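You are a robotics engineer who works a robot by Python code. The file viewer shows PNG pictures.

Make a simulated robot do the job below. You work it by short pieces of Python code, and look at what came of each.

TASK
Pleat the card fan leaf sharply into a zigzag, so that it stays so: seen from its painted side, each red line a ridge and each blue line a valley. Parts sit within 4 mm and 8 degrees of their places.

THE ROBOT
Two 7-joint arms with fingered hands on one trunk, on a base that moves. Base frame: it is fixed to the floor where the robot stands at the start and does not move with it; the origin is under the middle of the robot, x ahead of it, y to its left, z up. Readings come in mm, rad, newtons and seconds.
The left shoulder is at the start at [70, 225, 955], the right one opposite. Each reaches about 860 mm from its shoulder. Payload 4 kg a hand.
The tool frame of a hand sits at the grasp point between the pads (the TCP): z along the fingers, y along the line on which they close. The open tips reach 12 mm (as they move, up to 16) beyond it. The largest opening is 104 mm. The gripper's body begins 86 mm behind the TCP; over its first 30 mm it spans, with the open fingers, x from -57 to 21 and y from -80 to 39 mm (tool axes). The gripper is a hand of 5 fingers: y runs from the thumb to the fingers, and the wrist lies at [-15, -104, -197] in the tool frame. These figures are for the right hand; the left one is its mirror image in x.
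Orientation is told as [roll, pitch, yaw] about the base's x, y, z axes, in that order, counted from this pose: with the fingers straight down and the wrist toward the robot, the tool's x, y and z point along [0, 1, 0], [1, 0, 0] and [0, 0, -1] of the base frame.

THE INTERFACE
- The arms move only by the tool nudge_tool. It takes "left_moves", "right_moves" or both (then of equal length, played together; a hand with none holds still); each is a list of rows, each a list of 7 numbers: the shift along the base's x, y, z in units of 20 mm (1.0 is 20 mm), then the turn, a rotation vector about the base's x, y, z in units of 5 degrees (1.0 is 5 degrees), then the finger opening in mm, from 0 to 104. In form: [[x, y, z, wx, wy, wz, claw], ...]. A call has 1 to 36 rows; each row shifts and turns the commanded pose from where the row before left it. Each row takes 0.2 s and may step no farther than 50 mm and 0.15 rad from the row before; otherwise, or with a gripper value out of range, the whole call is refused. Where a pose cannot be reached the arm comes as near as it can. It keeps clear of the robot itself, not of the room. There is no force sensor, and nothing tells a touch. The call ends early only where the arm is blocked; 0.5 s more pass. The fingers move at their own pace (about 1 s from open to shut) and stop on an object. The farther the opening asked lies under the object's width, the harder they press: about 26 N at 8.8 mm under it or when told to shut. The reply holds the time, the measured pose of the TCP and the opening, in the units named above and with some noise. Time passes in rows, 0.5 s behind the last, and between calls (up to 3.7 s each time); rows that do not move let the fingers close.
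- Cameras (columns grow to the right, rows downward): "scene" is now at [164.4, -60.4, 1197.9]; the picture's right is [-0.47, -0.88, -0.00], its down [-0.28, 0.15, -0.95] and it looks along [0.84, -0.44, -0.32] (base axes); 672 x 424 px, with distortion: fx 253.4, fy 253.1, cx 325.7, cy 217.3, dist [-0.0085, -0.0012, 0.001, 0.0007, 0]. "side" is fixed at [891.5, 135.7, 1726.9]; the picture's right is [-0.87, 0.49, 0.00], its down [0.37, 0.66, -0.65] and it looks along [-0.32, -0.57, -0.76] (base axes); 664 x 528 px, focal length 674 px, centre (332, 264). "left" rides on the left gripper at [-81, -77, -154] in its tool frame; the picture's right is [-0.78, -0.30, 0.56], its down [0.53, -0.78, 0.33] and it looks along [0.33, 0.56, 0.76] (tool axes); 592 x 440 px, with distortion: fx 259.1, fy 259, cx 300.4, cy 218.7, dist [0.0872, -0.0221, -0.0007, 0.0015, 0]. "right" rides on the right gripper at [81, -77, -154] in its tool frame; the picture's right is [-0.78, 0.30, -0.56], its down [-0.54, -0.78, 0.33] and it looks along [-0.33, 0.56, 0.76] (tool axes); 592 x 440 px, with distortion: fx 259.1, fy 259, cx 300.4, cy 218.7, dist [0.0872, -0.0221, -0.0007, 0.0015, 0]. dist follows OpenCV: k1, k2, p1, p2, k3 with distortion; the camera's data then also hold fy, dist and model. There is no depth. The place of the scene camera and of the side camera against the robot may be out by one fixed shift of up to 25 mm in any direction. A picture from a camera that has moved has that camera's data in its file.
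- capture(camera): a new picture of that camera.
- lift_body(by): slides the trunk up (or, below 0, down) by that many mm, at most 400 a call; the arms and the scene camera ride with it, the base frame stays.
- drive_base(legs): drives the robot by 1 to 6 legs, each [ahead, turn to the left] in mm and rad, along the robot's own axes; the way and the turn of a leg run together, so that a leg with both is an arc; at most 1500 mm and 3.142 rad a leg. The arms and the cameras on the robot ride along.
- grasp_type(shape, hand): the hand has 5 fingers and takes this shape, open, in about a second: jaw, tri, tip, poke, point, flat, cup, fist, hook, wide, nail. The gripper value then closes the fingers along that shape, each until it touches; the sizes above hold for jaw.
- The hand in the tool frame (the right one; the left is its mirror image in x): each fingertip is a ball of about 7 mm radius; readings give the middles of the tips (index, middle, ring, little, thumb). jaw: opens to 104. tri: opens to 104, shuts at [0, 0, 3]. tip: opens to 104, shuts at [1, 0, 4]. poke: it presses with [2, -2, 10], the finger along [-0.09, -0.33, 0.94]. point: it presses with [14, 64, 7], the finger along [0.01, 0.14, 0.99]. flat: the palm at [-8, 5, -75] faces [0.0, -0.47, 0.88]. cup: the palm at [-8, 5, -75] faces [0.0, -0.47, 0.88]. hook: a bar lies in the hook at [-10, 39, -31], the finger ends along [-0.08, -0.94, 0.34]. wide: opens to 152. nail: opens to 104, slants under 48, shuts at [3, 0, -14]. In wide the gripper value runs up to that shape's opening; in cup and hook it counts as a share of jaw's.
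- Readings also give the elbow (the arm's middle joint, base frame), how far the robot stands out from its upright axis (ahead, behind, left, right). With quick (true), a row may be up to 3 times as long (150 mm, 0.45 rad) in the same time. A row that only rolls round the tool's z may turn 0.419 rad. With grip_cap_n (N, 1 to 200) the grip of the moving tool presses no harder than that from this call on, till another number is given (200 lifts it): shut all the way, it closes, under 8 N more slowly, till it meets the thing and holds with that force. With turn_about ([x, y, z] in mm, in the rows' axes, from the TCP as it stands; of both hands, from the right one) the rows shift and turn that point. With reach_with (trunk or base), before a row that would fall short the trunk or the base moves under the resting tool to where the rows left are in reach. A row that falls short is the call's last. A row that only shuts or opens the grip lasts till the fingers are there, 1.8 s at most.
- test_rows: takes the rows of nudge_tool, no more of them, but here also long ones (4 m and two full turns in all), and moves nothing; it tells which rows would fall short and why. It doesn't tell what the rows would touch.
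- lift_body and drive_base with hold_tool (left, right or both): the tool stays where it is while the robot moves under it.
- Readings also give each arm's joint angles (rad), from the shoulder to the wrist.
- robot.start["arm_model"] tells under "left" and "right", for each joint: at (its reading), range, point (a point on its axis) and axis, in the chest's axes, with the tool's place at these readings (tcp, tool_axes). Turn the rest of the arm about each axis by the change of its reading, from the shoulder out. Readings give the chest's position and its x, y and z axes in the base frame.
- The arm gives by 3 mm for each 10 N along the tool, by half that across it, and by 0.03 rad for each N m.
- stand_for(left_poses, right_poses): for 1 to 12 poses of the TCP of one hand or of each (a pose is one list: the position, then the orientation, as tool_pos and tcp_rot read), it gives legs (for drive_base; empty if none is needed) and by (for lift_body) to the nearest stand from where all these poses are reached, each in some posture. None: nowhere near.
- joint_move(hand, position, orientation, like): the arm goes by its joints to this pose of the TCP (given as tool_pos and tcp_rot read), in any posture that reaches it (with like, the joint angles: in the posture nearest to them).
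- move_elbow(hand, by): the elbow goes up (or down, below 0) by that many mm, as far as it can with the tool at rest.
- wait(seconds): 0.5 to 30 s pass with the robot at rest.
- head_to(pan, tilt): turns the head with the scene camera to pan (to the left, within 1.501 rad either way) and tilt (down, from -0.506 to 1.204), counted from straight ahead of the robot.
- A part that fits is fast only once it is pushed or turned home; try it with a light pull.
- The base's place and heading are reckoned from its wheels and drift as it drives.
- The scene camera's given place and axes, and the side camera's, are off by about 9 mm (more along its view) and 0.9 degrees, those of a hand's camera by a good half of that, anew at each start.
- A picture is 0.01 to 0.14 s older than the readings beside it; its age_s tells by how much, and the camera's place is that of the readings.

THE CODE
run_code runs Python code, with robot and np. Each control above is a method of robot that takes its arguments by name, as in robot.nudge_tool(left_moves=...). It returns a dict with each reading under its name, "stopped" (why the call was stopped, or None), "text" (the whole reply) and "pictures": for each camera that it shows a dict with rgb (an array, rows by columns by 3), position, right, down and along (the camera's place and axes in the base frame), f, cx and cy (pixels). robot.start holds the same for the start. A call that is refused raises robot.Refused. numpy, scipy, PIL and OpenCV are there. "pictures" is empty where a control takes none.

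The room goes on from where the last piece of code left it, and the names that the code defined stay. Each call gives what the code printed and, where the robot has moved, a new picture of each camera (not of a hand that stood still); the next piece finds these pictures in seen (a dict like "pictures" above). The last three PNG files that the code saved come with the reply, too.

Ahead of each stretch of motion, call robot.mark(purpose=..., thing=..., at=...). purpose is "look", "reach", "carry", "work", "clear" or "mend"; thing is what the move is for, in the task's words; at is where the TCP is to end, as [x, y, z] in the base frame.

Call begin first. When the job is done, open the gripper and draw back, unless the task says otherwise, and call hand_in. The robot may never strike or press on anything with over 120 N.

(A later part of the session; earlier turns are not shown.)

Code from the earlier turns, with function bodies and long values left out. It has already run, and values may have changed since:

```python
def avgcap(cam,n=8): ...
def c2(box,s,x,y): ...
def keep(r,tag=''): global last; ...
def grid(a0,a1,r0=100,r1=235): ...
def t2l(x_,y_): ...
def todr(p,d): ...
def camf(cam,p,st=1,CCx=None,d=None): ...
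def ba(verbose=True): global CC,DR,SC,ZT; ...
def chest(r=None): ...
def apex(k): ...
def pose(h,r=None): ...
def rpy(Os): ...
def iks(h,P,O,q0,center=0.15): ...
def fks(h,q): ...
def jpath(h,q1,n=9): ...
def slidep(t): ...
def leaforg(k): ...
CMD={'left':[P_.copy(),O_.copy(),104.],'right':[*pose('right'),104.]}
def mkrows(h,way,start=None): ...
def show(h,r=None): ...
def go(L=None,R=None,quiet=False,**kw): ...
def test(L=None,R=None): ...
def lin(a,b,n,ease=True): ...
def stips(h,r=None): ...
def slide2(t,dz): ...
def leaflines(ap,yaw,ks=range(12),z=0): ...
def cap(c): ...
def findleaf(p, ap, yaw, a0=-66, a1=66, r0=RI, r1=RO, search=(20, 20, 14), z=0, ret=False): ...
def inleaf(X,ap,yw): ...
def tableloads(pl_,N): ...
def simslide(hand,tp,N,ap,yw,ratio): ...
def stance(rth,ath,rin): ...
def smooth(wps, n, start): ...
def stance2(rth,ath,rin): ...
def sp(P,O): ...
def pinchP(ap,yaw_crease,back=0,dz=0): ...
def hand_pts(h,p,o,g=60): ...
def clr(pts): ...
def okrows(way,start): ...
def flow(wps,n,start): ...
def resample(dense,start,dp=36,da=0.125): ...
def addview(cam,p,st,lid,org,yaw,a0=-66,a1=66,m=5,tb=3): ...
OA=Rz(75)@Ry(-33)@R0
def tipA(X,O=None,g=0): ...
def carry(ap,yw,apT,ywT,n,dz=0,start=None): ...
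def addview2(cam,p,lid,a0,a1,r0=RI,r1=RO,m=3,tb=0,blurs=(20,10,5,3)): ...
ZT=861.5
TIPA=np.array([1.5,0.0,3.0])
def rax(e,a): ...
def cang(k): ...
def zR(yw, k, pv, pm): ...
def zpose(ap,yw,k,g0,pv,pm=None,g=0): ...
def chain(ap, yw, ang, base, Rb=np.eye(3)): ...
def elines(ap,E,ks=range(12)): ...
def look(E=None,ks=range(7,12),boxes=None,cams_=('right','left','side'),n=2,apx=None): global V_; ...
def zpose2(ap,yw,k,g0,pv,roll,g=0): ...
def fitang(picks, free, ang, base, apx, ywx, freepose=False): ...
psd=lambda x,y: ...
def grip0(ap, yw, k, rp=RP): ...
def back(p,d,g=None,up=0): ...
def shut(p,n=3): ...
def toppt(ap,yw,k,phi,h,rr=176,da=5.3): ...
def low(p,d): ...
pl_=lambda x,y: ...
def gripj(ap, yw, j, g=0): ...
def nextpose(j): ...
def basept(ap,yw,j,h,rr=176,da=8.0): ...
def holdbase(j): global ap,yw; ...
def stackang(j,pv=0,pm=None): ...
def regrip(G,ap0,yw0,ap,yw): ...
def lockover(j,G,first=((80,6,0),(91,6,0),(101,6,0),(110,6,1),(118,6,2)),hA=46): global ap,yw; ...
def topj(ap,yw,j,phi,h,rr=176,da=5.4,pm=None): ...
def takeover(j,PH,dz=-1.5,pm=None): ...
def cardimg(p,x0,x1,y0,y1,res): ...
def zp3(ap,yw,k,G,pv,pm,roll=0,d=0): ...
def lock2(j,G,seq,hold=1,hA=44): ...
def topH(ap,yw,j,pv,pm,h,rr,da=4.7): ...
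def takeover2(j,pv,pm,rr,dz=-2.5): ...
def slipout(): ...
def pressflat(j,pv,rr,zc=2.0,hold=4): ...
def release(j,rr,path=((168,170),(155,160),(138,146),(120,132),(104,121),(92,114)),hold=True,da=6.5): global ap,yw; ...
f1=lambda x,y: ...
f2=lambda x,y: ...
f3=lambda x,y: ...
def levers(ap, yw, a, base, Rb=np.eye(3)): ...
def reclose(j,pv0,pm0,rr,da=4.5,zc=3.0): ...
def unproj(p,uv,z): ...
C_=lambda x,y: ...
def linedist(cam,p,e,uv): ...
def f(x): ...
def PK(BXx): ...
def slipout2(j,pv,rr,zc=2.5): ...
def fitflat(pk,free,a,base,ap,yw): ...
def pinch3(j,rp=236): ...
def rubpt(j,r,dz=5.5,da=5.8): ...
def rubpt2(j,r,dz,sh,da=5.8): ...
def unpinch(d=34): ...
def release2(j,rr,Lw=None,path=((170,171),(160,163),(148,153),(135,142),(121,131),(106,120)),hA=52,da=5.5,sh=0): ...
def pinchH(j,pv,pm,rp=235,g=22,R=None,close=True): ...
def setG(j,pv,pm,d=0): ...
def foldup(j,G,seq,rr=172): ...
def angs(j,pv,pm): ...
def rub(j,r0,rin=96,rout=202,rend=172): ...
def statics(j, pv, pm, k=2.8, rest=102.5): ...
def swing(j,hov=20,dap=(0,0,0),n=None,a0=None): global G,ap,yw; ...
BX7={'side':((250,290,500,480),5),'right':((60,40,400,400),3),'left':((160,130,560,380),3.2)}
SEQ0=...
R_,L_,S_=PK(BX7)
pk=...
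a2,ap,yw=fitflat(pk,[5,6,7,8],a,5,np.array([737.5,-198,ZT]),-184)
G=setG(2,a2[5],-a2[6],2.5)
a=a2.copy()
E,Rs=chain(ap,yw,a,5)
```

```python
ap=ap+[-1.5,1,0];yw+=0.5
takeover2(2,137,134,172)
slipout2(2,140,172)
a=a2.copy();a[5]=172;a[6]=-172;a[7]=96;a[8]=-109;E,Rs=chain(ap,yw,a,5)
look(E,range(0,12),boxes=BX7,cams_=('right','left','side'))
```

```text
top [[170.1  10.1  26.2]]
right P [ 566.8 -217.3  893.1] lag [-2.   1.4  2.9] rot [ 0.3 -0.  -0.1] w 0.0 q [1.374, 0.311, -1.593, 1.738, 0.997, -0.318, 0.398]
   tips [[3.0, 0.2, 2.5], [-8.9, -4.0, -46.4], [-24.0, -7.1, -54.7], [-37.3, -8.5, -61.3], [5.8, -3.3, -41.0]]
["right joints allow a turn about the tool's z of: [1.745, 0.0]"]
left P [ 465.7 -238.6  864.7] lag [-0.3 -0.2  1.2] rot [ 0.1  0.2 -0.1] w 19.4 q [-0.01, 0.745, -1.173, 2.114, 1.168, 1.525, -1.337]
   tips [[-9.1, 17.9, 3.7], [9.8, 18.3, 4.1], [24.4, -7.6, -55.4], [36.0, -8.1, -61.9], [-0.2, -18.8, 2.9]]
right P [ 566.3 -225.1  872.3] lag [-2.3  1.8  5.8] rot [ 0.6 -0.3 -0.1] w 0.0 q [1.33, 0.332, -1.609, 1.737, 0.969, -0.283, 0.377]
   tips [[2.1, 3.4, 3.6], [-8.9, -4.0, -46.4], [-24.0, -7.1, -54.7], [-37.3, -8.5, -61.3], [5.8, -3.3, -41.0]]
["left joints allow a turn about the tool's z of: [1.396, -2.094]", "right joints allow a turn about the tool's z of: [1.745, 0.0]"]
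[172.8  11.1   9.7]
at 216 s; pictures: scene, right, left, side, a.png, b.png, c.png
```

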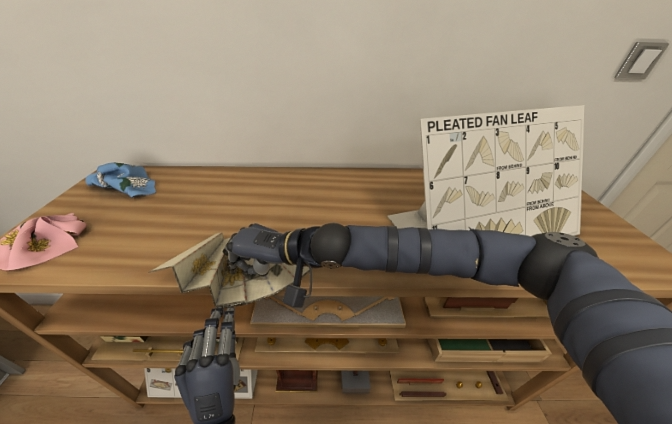

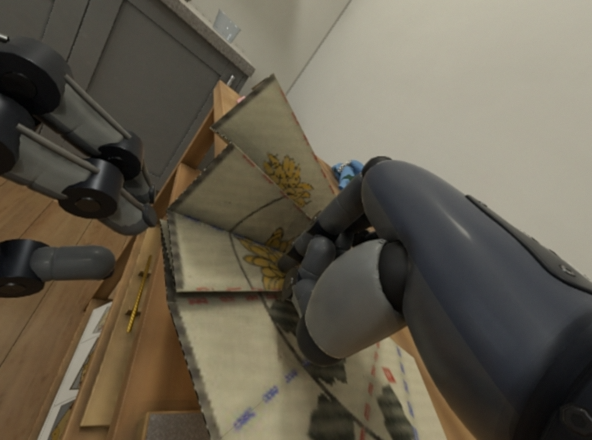

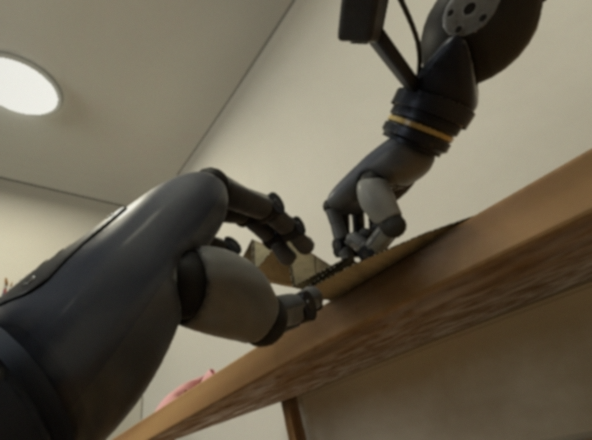

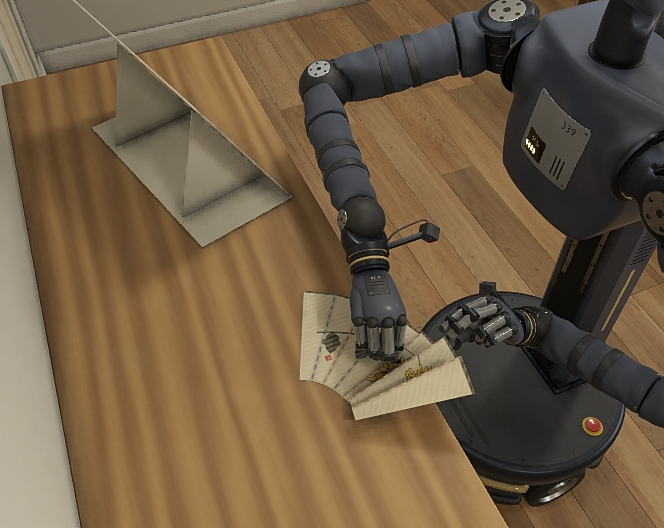

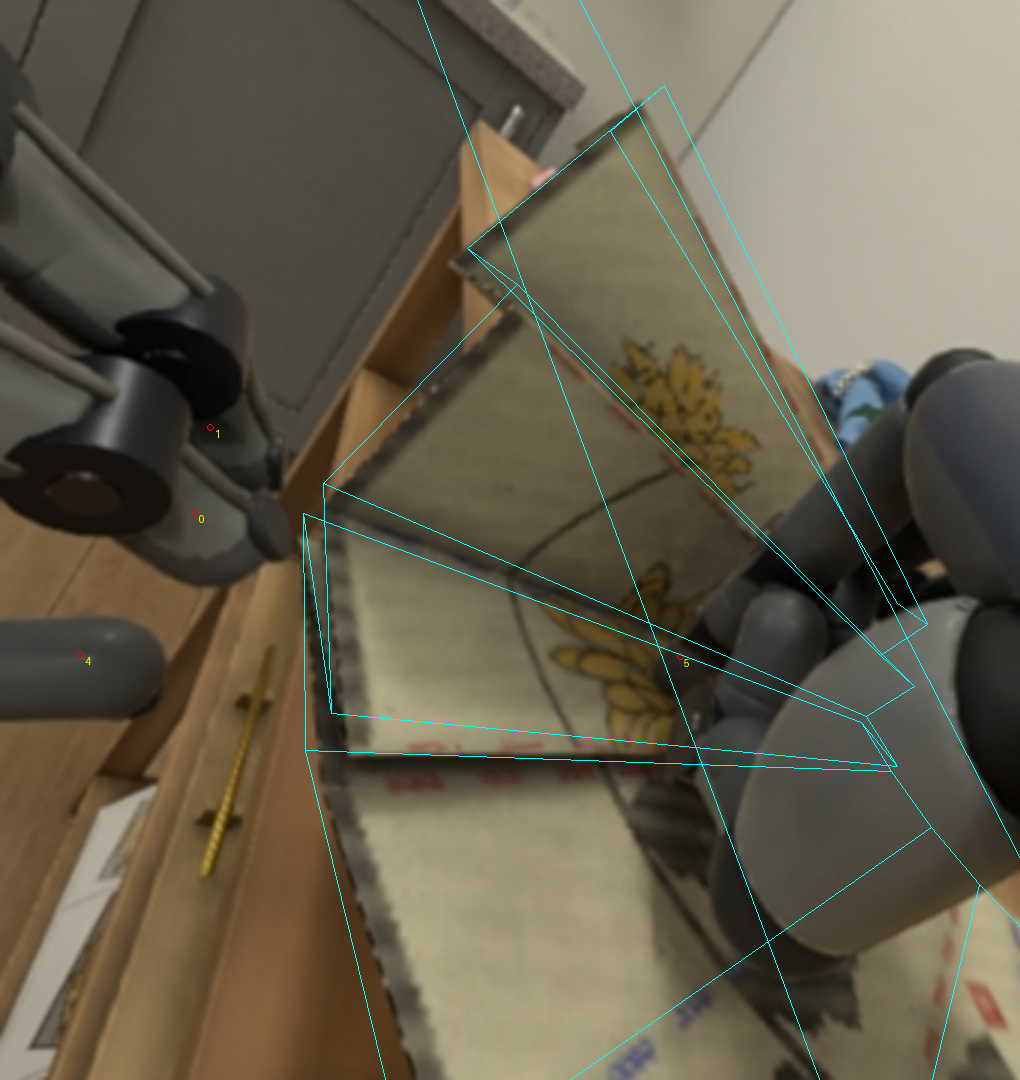

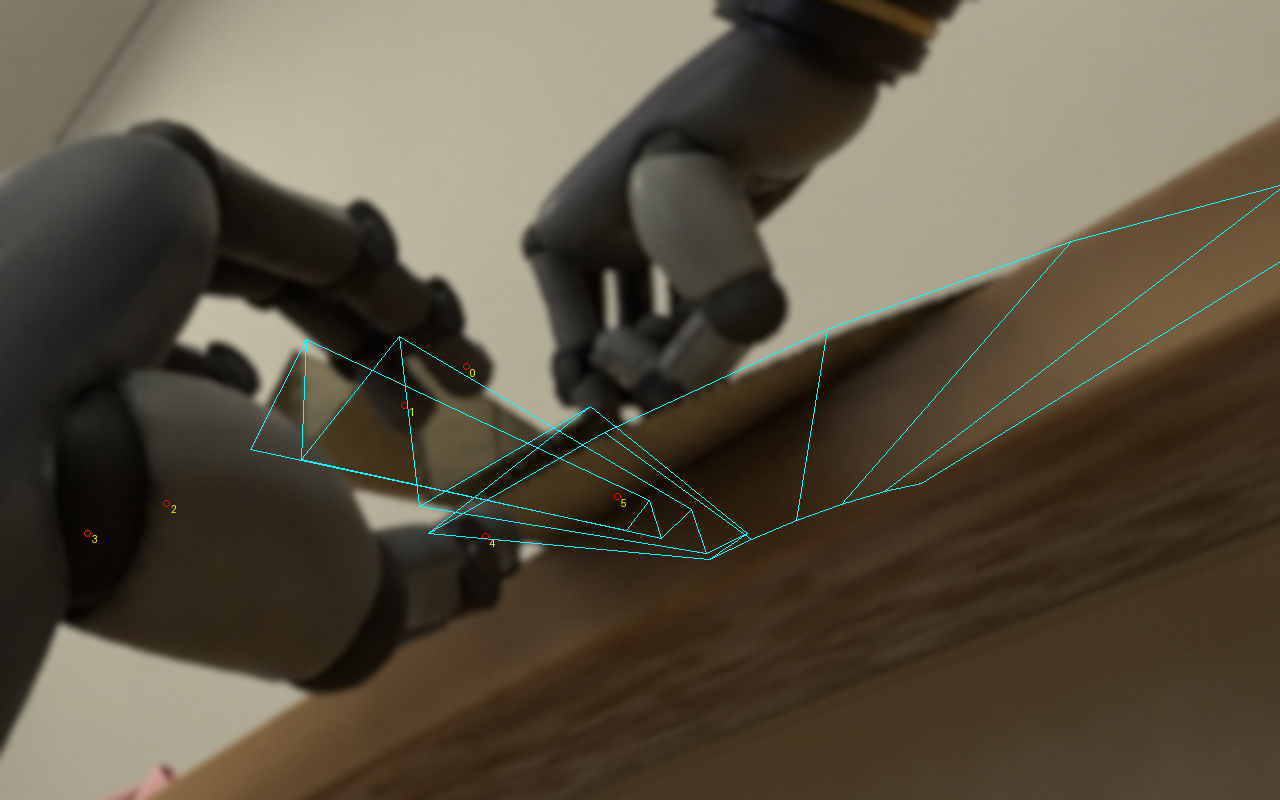

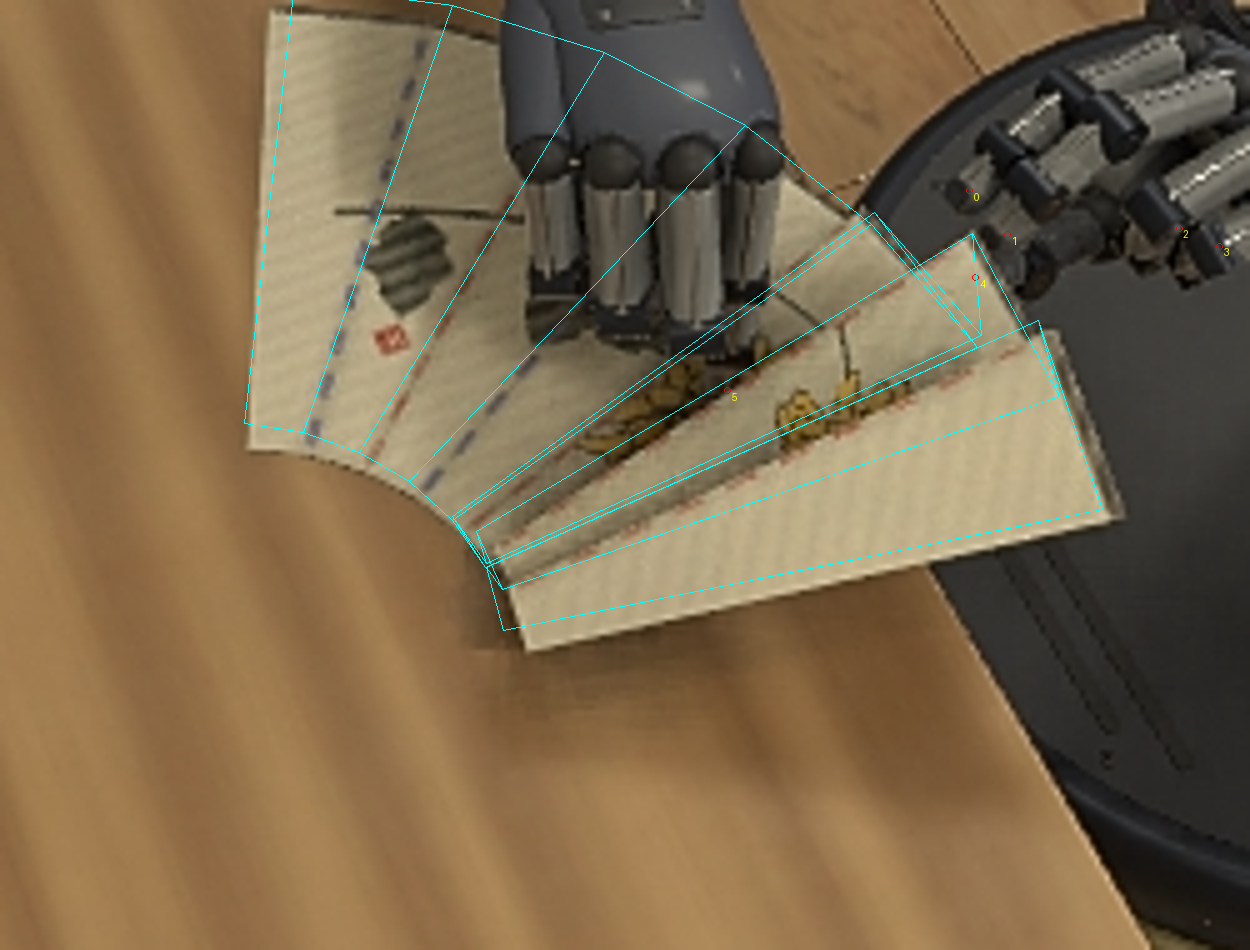

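```python
pk=[(V_['right'],6,250,R_(334,757)),(V_['right'],4,250,R_(324,788)),(V_['right'],7,250,R_(326,507)),(V_['right'],8,250,R_(513,302)),(V_['right'],9,250,R_(448,263)),(V_['right'],10,250,R_(641,99)),
(V_['side'],0,85,S_(249,450)),(V_['side'],0,250,S_(270,9)),(V_['side'],8,250,S_(981,230)),(V_['side'],11,250,S_(1126,517)),(V_['side'],11,85,S_(526,652)),(V_['side'],10,250,S_(1057,330))]
a2,ap,yw=fitflat(pk,[7,8,9],a,5,ap,yw);print(ap,yw,inleaf(stips('right'),ap,yw)[0].round(1),inleaf(stips('left'),ap,yw).round(1))
```

```text
angles [ 9.370e+01 -1.095e+02  1.006e+02  1.000e-01  9.300e+00 -2.000e-01
  3.000e-01 -5.000e-01  3.100e+00] res [ 4.3 -1.4 -1.1  0.4 -2.1 -0.   0.5 -0.2 -0.3 -0.2 -0.8 -1.8 -1.9 -0.1
 -1.3 -0.3 -3.   0.5 -1.7  0.3 -1.4 -0.1 -1.9  0.1]
[ 736.88507782 -187.35139164  861.5       ] -180.24496537176816 [174.4  11.    9.7] [[272.7  12.9  21.1]
 [271.7   8.9  21.5]
 [331.6   6.4  -4.2]
 [338.8   4.5  -4.6]
 [273.1  11.  -15.6]]
at 216 s; pictures: none, as the robot has not moved
```

```python
ap=ap+[-1,0,0]
print(inleaf(CMD['right'][0]+OA@TIPA,ap,yw))
pinch3(2,rp=235)
if 6<last['left_grip_width']<13: rub(2,173)
E,Rs=chain(ap,yw,a2,5)
look(E,range(2,12),boxes=BX7,cams_=('right','left','side'))
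```

```text
[[172.43466078  12.8079364    2.5       ]]
left P [ 503.  -236.4  864.4] lag [ 0.  -0.2  0.9] rot [ 0.2 -0.  -0.1] w 8.7 q [0.047, 0.689, -1.114, 2.051, 1.234, 1.489, -1.346]
   tips [[-9.0, 8.0, 3.8], [12.5, 7.7, 2.5], [26.0, -6.3, -63.6], [36.0, -6.0, -70.5], [0.0, -9.2, 0.9]]
["left joints allow a turn about the tool's z of: [1.571, -2.793]"]
[[234.4  14.4  10.9]
 [235.8   9.1  10.6]
 [302.7   7.2  -3.4]
 [310.5   5.5  -3.1]
 [237.1  12.1  -6.3]]
right P [ 571.2 -230.7  870.4] lag [0.9 2.5 3.7] rot [ 0.4 -0.2 -0.2] w 0.0 q [1.337, 0.344, -1.627, 1.733, 0.981, -0.262, 0.368]
   tips [[1.1, 6.5, 3.7], [-8.9, -4.0, -46.4], [-24.0, -7.1, -54.7], [-37.3, -8.5, -61.3], [5.8, -3.3, -41.0]]
["right joints allow a turn about the tool's z of: [1.745, 0.0]"]
[167.6  12.6   9.4] [[235.8  14.1  11.1]
 [236.9  10.5  11.5]
 [237.3  12.1  -6.4]] 7.6
at 225 s; pictures: scene, right, left, side, a.png, b.png, c.png
```

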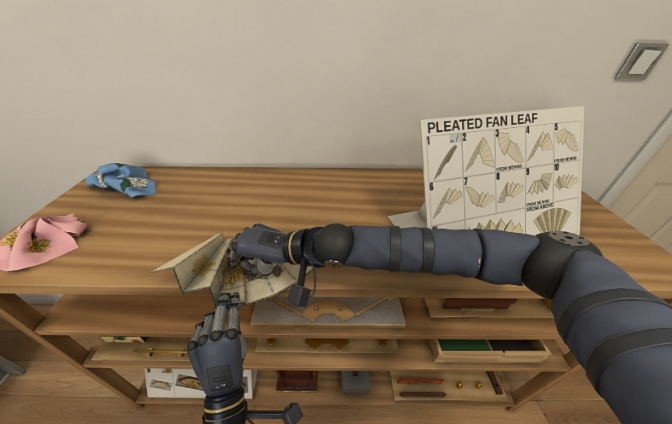

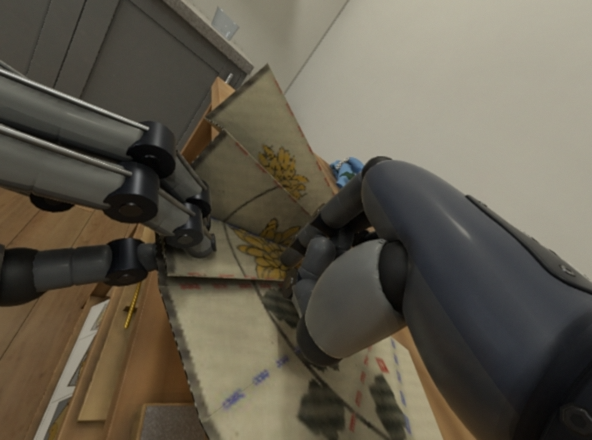

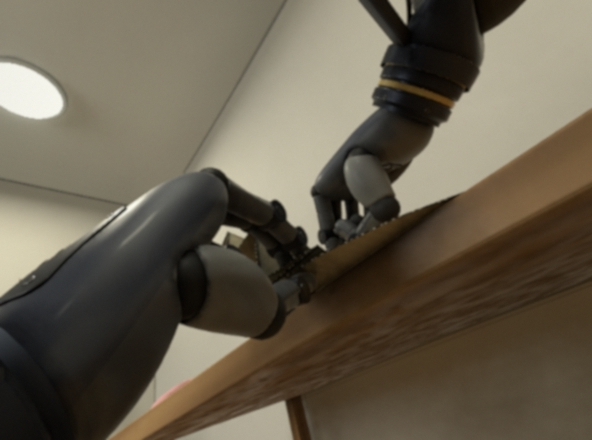

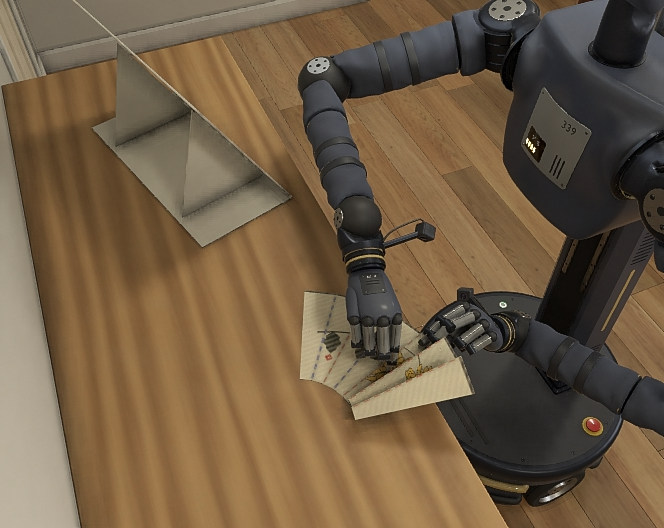

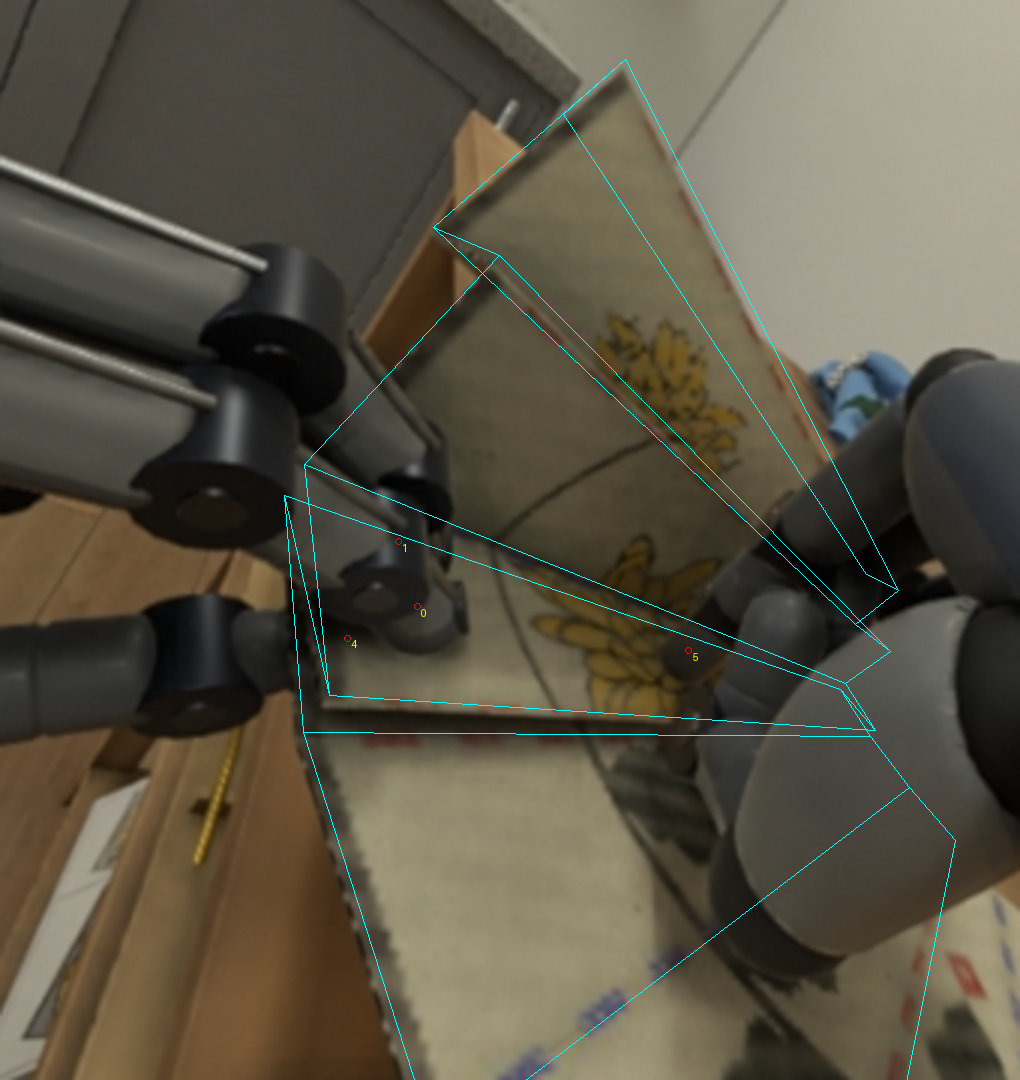

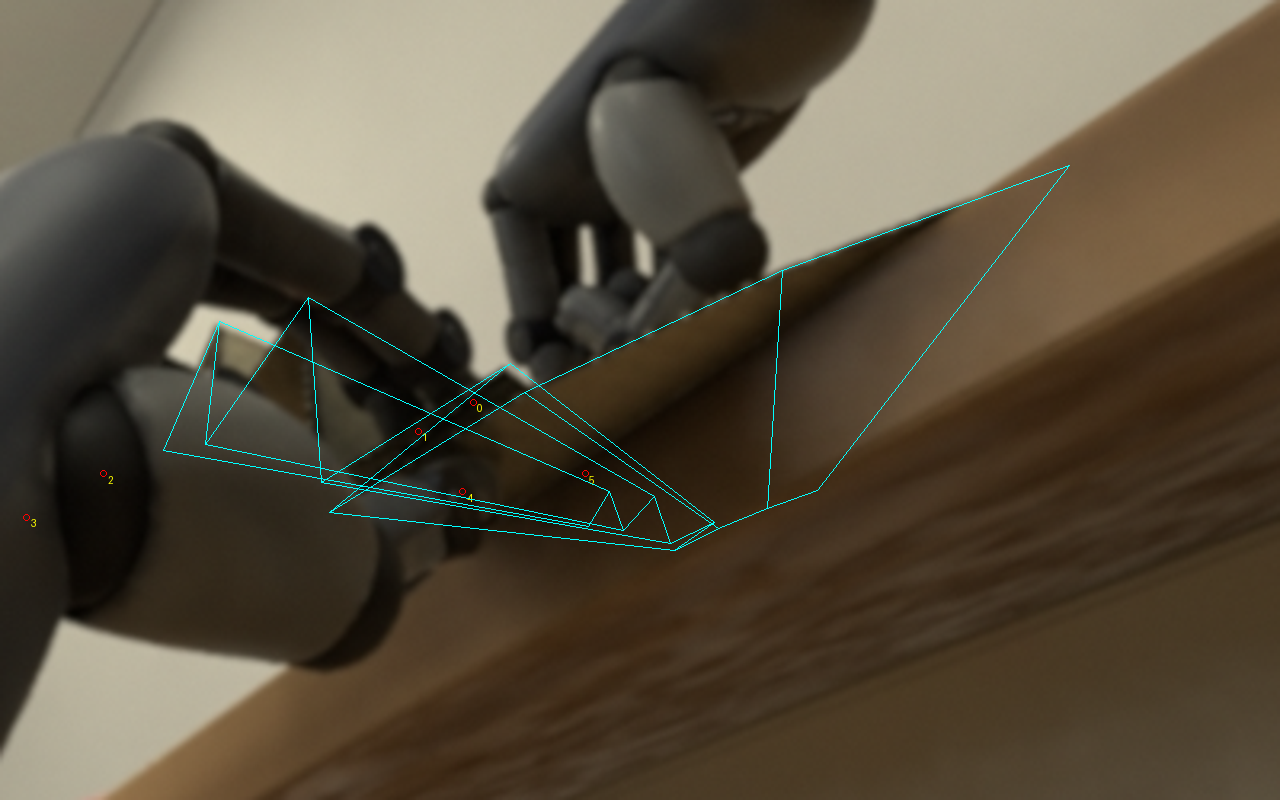

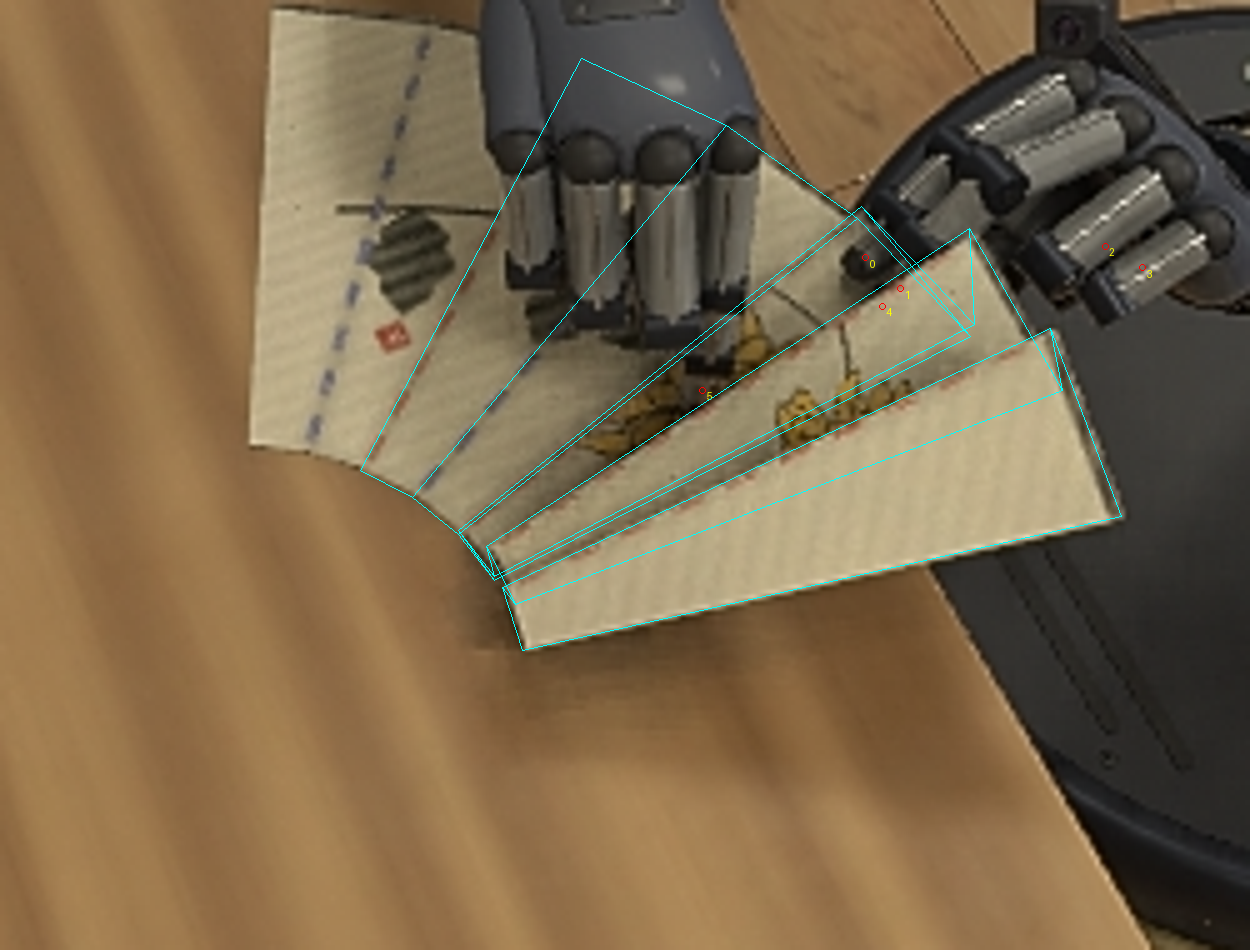

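```python
release2(2,168,unpinch(36),sh=18,hA=54)
a,_=statics(3,0,0,k=2.1);E,Rs=chain(ap,yw,a,5)
BX8={'side':((250,270,510,470),5),'right':((40,40,400,440),2.7),'left':((160,130,560,380),3.2),'scene':((110,210,330,330),5.5)}
look(E,range(0,12),boxes=BX8,cams_=('right','scene','side'));print(a.round(0))
```

```text
left P [ 466.7 -243.4  863.1] lag [-1.   0.2 -0.4] rot [ 0.1  0.1 -0.1] w 23.5 q [-0.01, 0.691, -1.168, 2.098, 1.159, 1.538, -1.391]
   tips [[-9.5, 17.8, 3.8], [7.9, 17.4, 3.5], [25.0, -6.6, -56.4], [36.5, -8.2, -62.3], [-0.3, -19.0, 2.5]]
right P [ 574.4 -215.5  918.7] lag [-1.3  2.5  0.7] rot [ 0.  -0.1 -0.1] w 0.0 q [1.452, 0.302, -1.604, 1.728, 1.094, -0.318, 0.377]
   tips [[3.5, -1.9, 1.9], [-8.9, -4.0, -46.4], [-24.0, -7.1, -54.7], [-37.3, -8.5, -61.3], [5.8, -3.3, -41.0]]
["left joints allow a turn about the tool's z of: [1.396, -2.269]", "right joints allow a turn about the tool's z of: [2.967, 0.0]"]
[   0.    0.    0.    0.    0.   85. -119.   93. -108.  100. -103.]
at 229 s; pictures: scene, right, left, side, a.png, b.png, c.png
```

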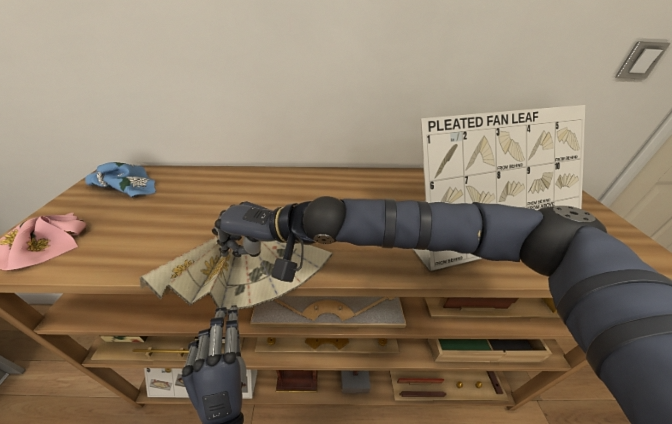

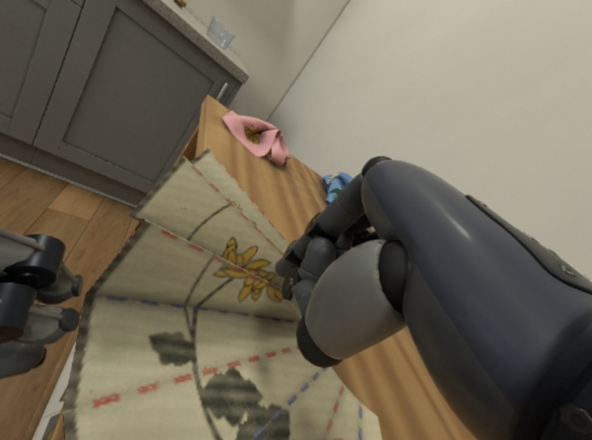

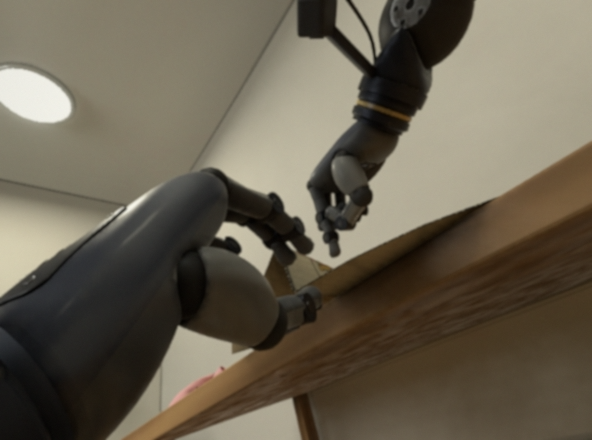

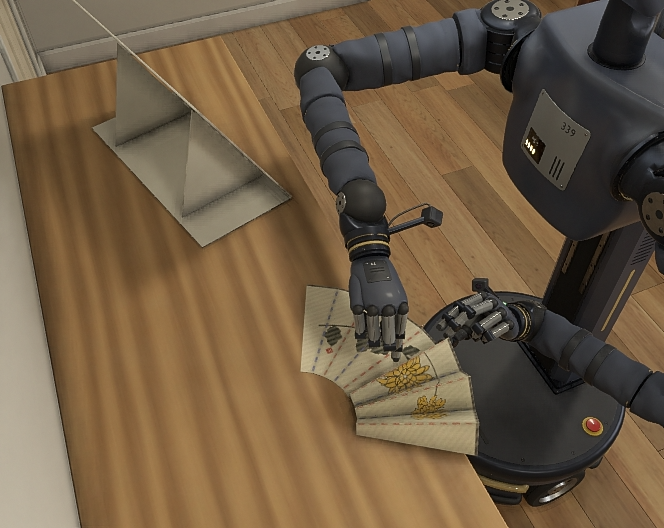

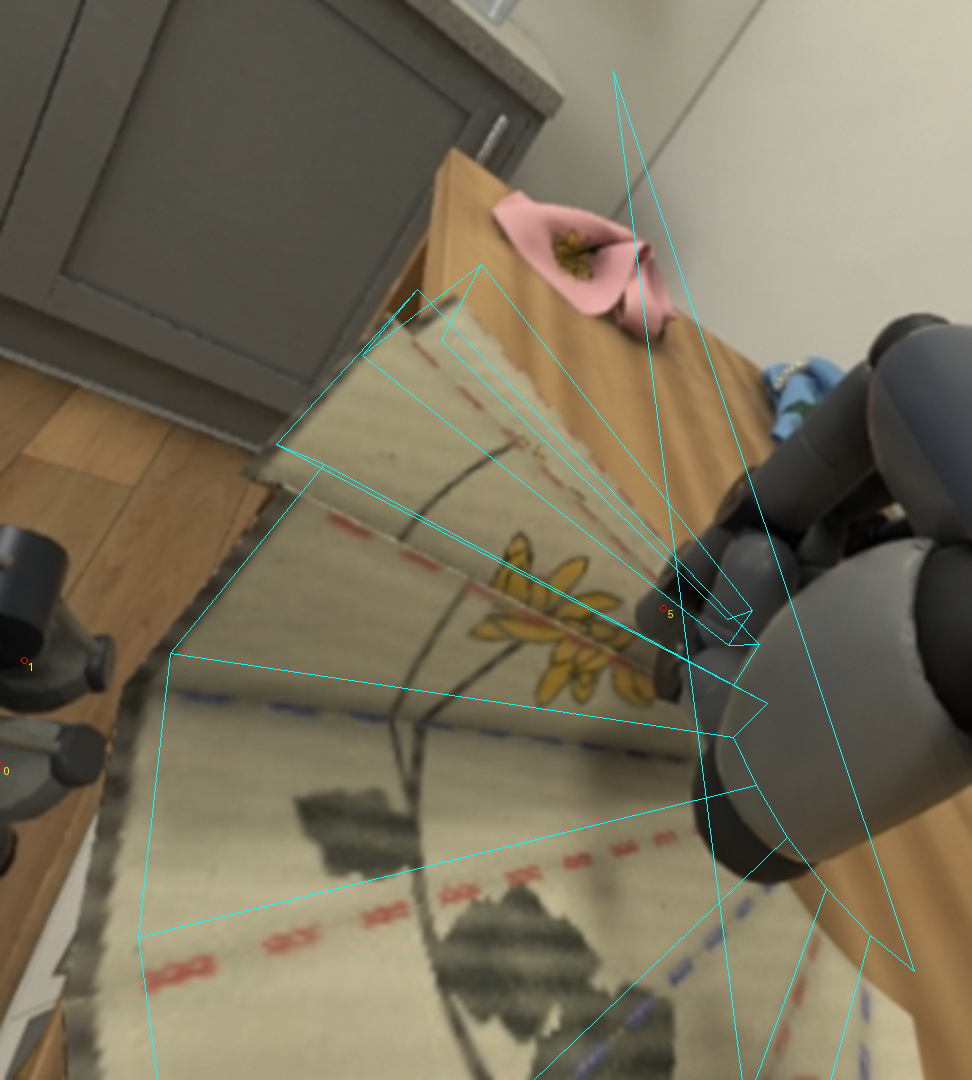

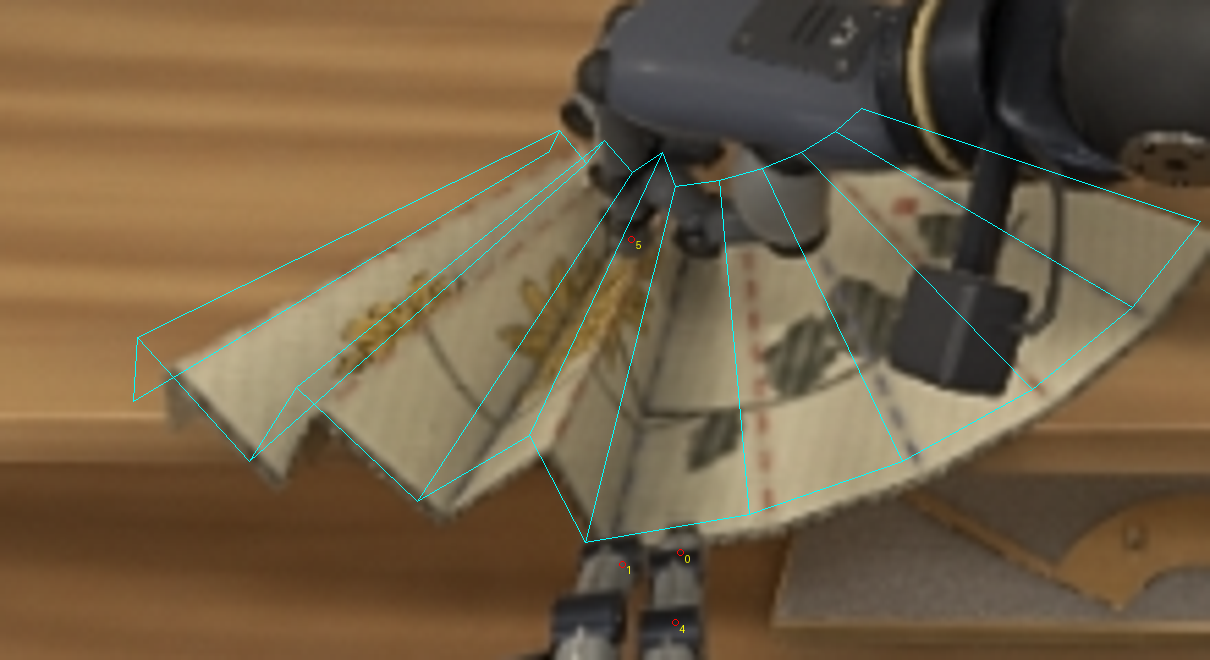

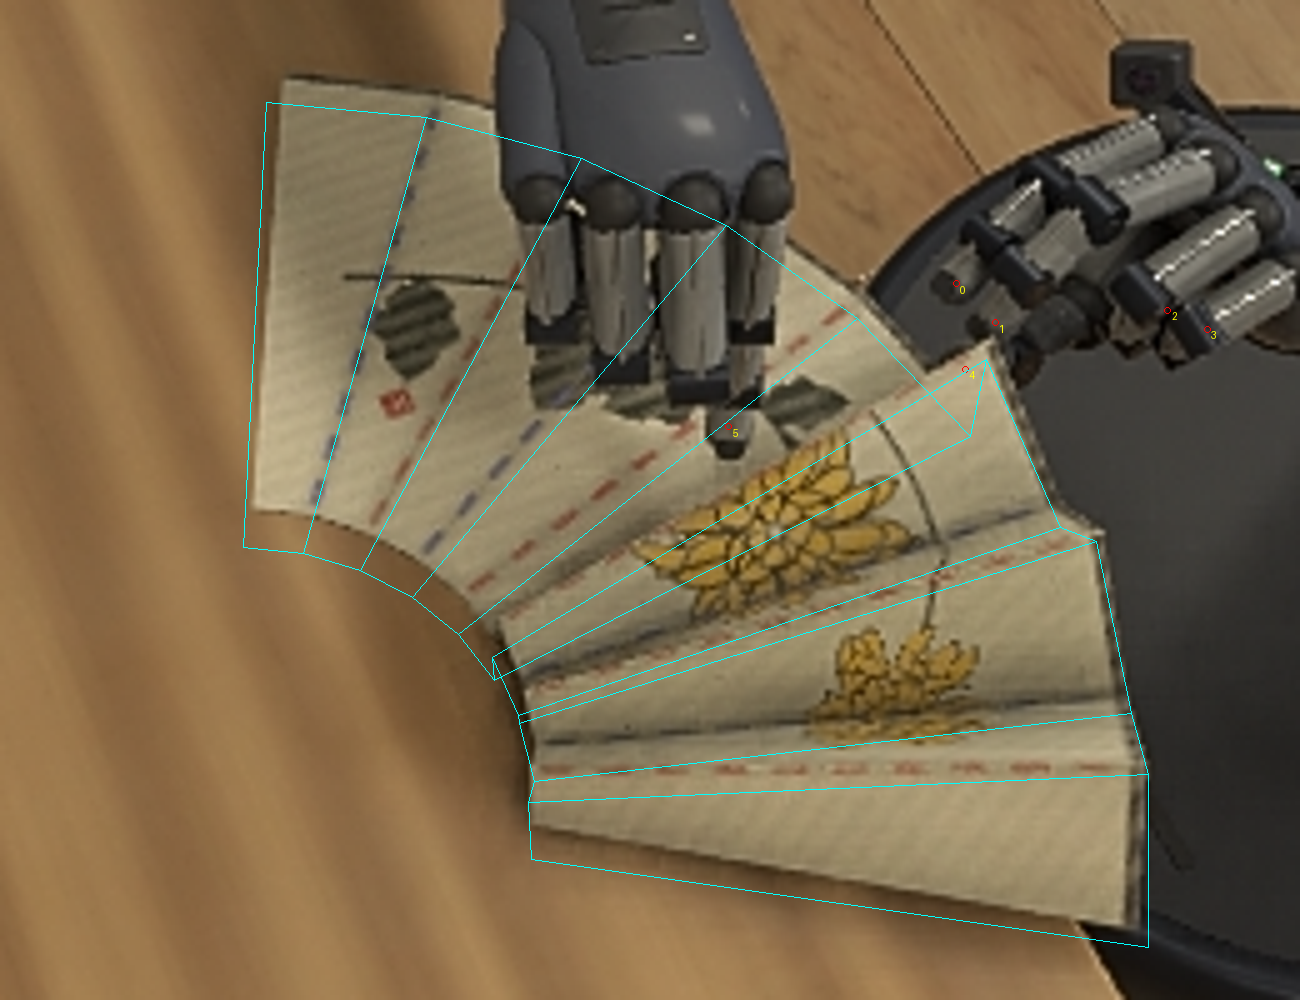

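```python
R_,L_,S_=PK(BX8);C_=lambda x,y:c2(*BX8['scene'],x,y)
pk=[(V_['right'],5,250,R_(124,682)),(V_['right'],4,250,R_(66,1003)),(V_['right'],6,250,R_(282,485)),(V_['right'],7,250,R_(245,471)),(V_['right'],8,250,R_(390,313)),(V_['right'],10,250,R_(457,294)),
(V_['side'],0,85,S_(254,508)),(V_['side'],0,250,S_(283,75)),(V_['side'],6,250,S_(994,339)),(V_['side'],8,250,S_(1104,531)),(V_['side'],11,250,S_(1140,930)),(V_['side'],11,85,S_(531,824)),(V_['side'],10,250,S_(1146,770)),(V_['side'],9,250,S_(1130,696)),
(V_['scene'],6,250,C_(549,455)),(V_['scene'],7,250,C_(440,521)),(V_['scene'],8,250,C_(317,402)),(V_['scene'],9,250,C_(279,488)),(V_['scene'],10,250,C_(167,368)),(V_['scene'],11,250,C_(171,432))]
a2,ap,yw=fitflat(pk,[5,6,7,8,9,10],a,5,ap,yw);print(ap,yw,inleaf(stips('right'),ap,yw)[0].round(1),inleaf(stips('left'),ap,yw).round(1))
E,Rs=chain(ap,yw,a2,5);print((E[5:,2]*250).round(0),levers(ap,yw,a2,5))
```

```text
angles [ 8.450e+01 -1.217e+02  9.100e+01 -1.080e+02  9.930e+01 -1.035e+02
 -4.100e+00 -1.200e+01 -1.000e-01  1.000e-01 -4.000e-01 -1.100e+00] res [ 0.2  0.7 -0.6 -0.5  0.6 -0.4 -1.4 -0.7 -0.4 -2.3 -0.6 -1.5 -1.6  0.5
 -0.9 -0.1 -1.4 -0.1 -1.6 -0.  -1.8  0.2 -0.9  0.4 -1.1 -0.1 -1.9  0.2
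 -0.1 -0.5  0.4 -0.2 -0.4  1.5  0.2 -0.5 -0.4 -0.   0.5  0. ]
[ 731.83458923 -199.33418196  861.5       ] -181.36075147058207 [161.7   7.   54.6] [[264.7  12.8  19.4]
 [265.7   9.1  19. ]
 [326.9   6.8  -4.9]
 [334.2   5.   -6.5]
 [266.3  10.8 -17.4]]
[ 0. 52. 20. 60. 17. 51.  4.] {5: -8.524059766442454, 6: -7.86892947242525, 7: -4.72129064069798, 8: -2.5813214568389986, 9: -1.3357959244498006, 10: -0.2179284744864635}
at 229 s; pictures: none, as the robot has not moved
```

```python
ap=ap+[-1,0,0]
G=pinchH(3,0,0,g=20)
E,Rs=chain(ap,yw,a2,5)
look(E,range(2,12),boxes=BX8,cams_=('right','left','side'))
```

```text
left P [ 496.5 -244.7  862.6] lag [-0.5 -1.1  1.6] rot [-0.  -0.  -0.1] w 4.8 q [0.04, 0.677, -1.129, 2.053, 1.215, 1.489, -1.351]
   tips [[-8.0, 6.7, 3.2], [9.5, 6.0, 2.6], [24.9, -5.6, -64.5], [35.9, -6.9, -69.9], [-1.0, -4.2, -1.3]]
["left joints allow a turn about the tool's z of: [1.571, -2.618]"]
[[235.7  14.3   7.8]
 [236.2  10.    7.1]
 [304.1   7.6  -4.5]
 [310.5   5.6  -5.8]
 [240.   12.6  -3.1]]
at 232 s; pictures: scene, left, side, a.png, b.png, c.png
```

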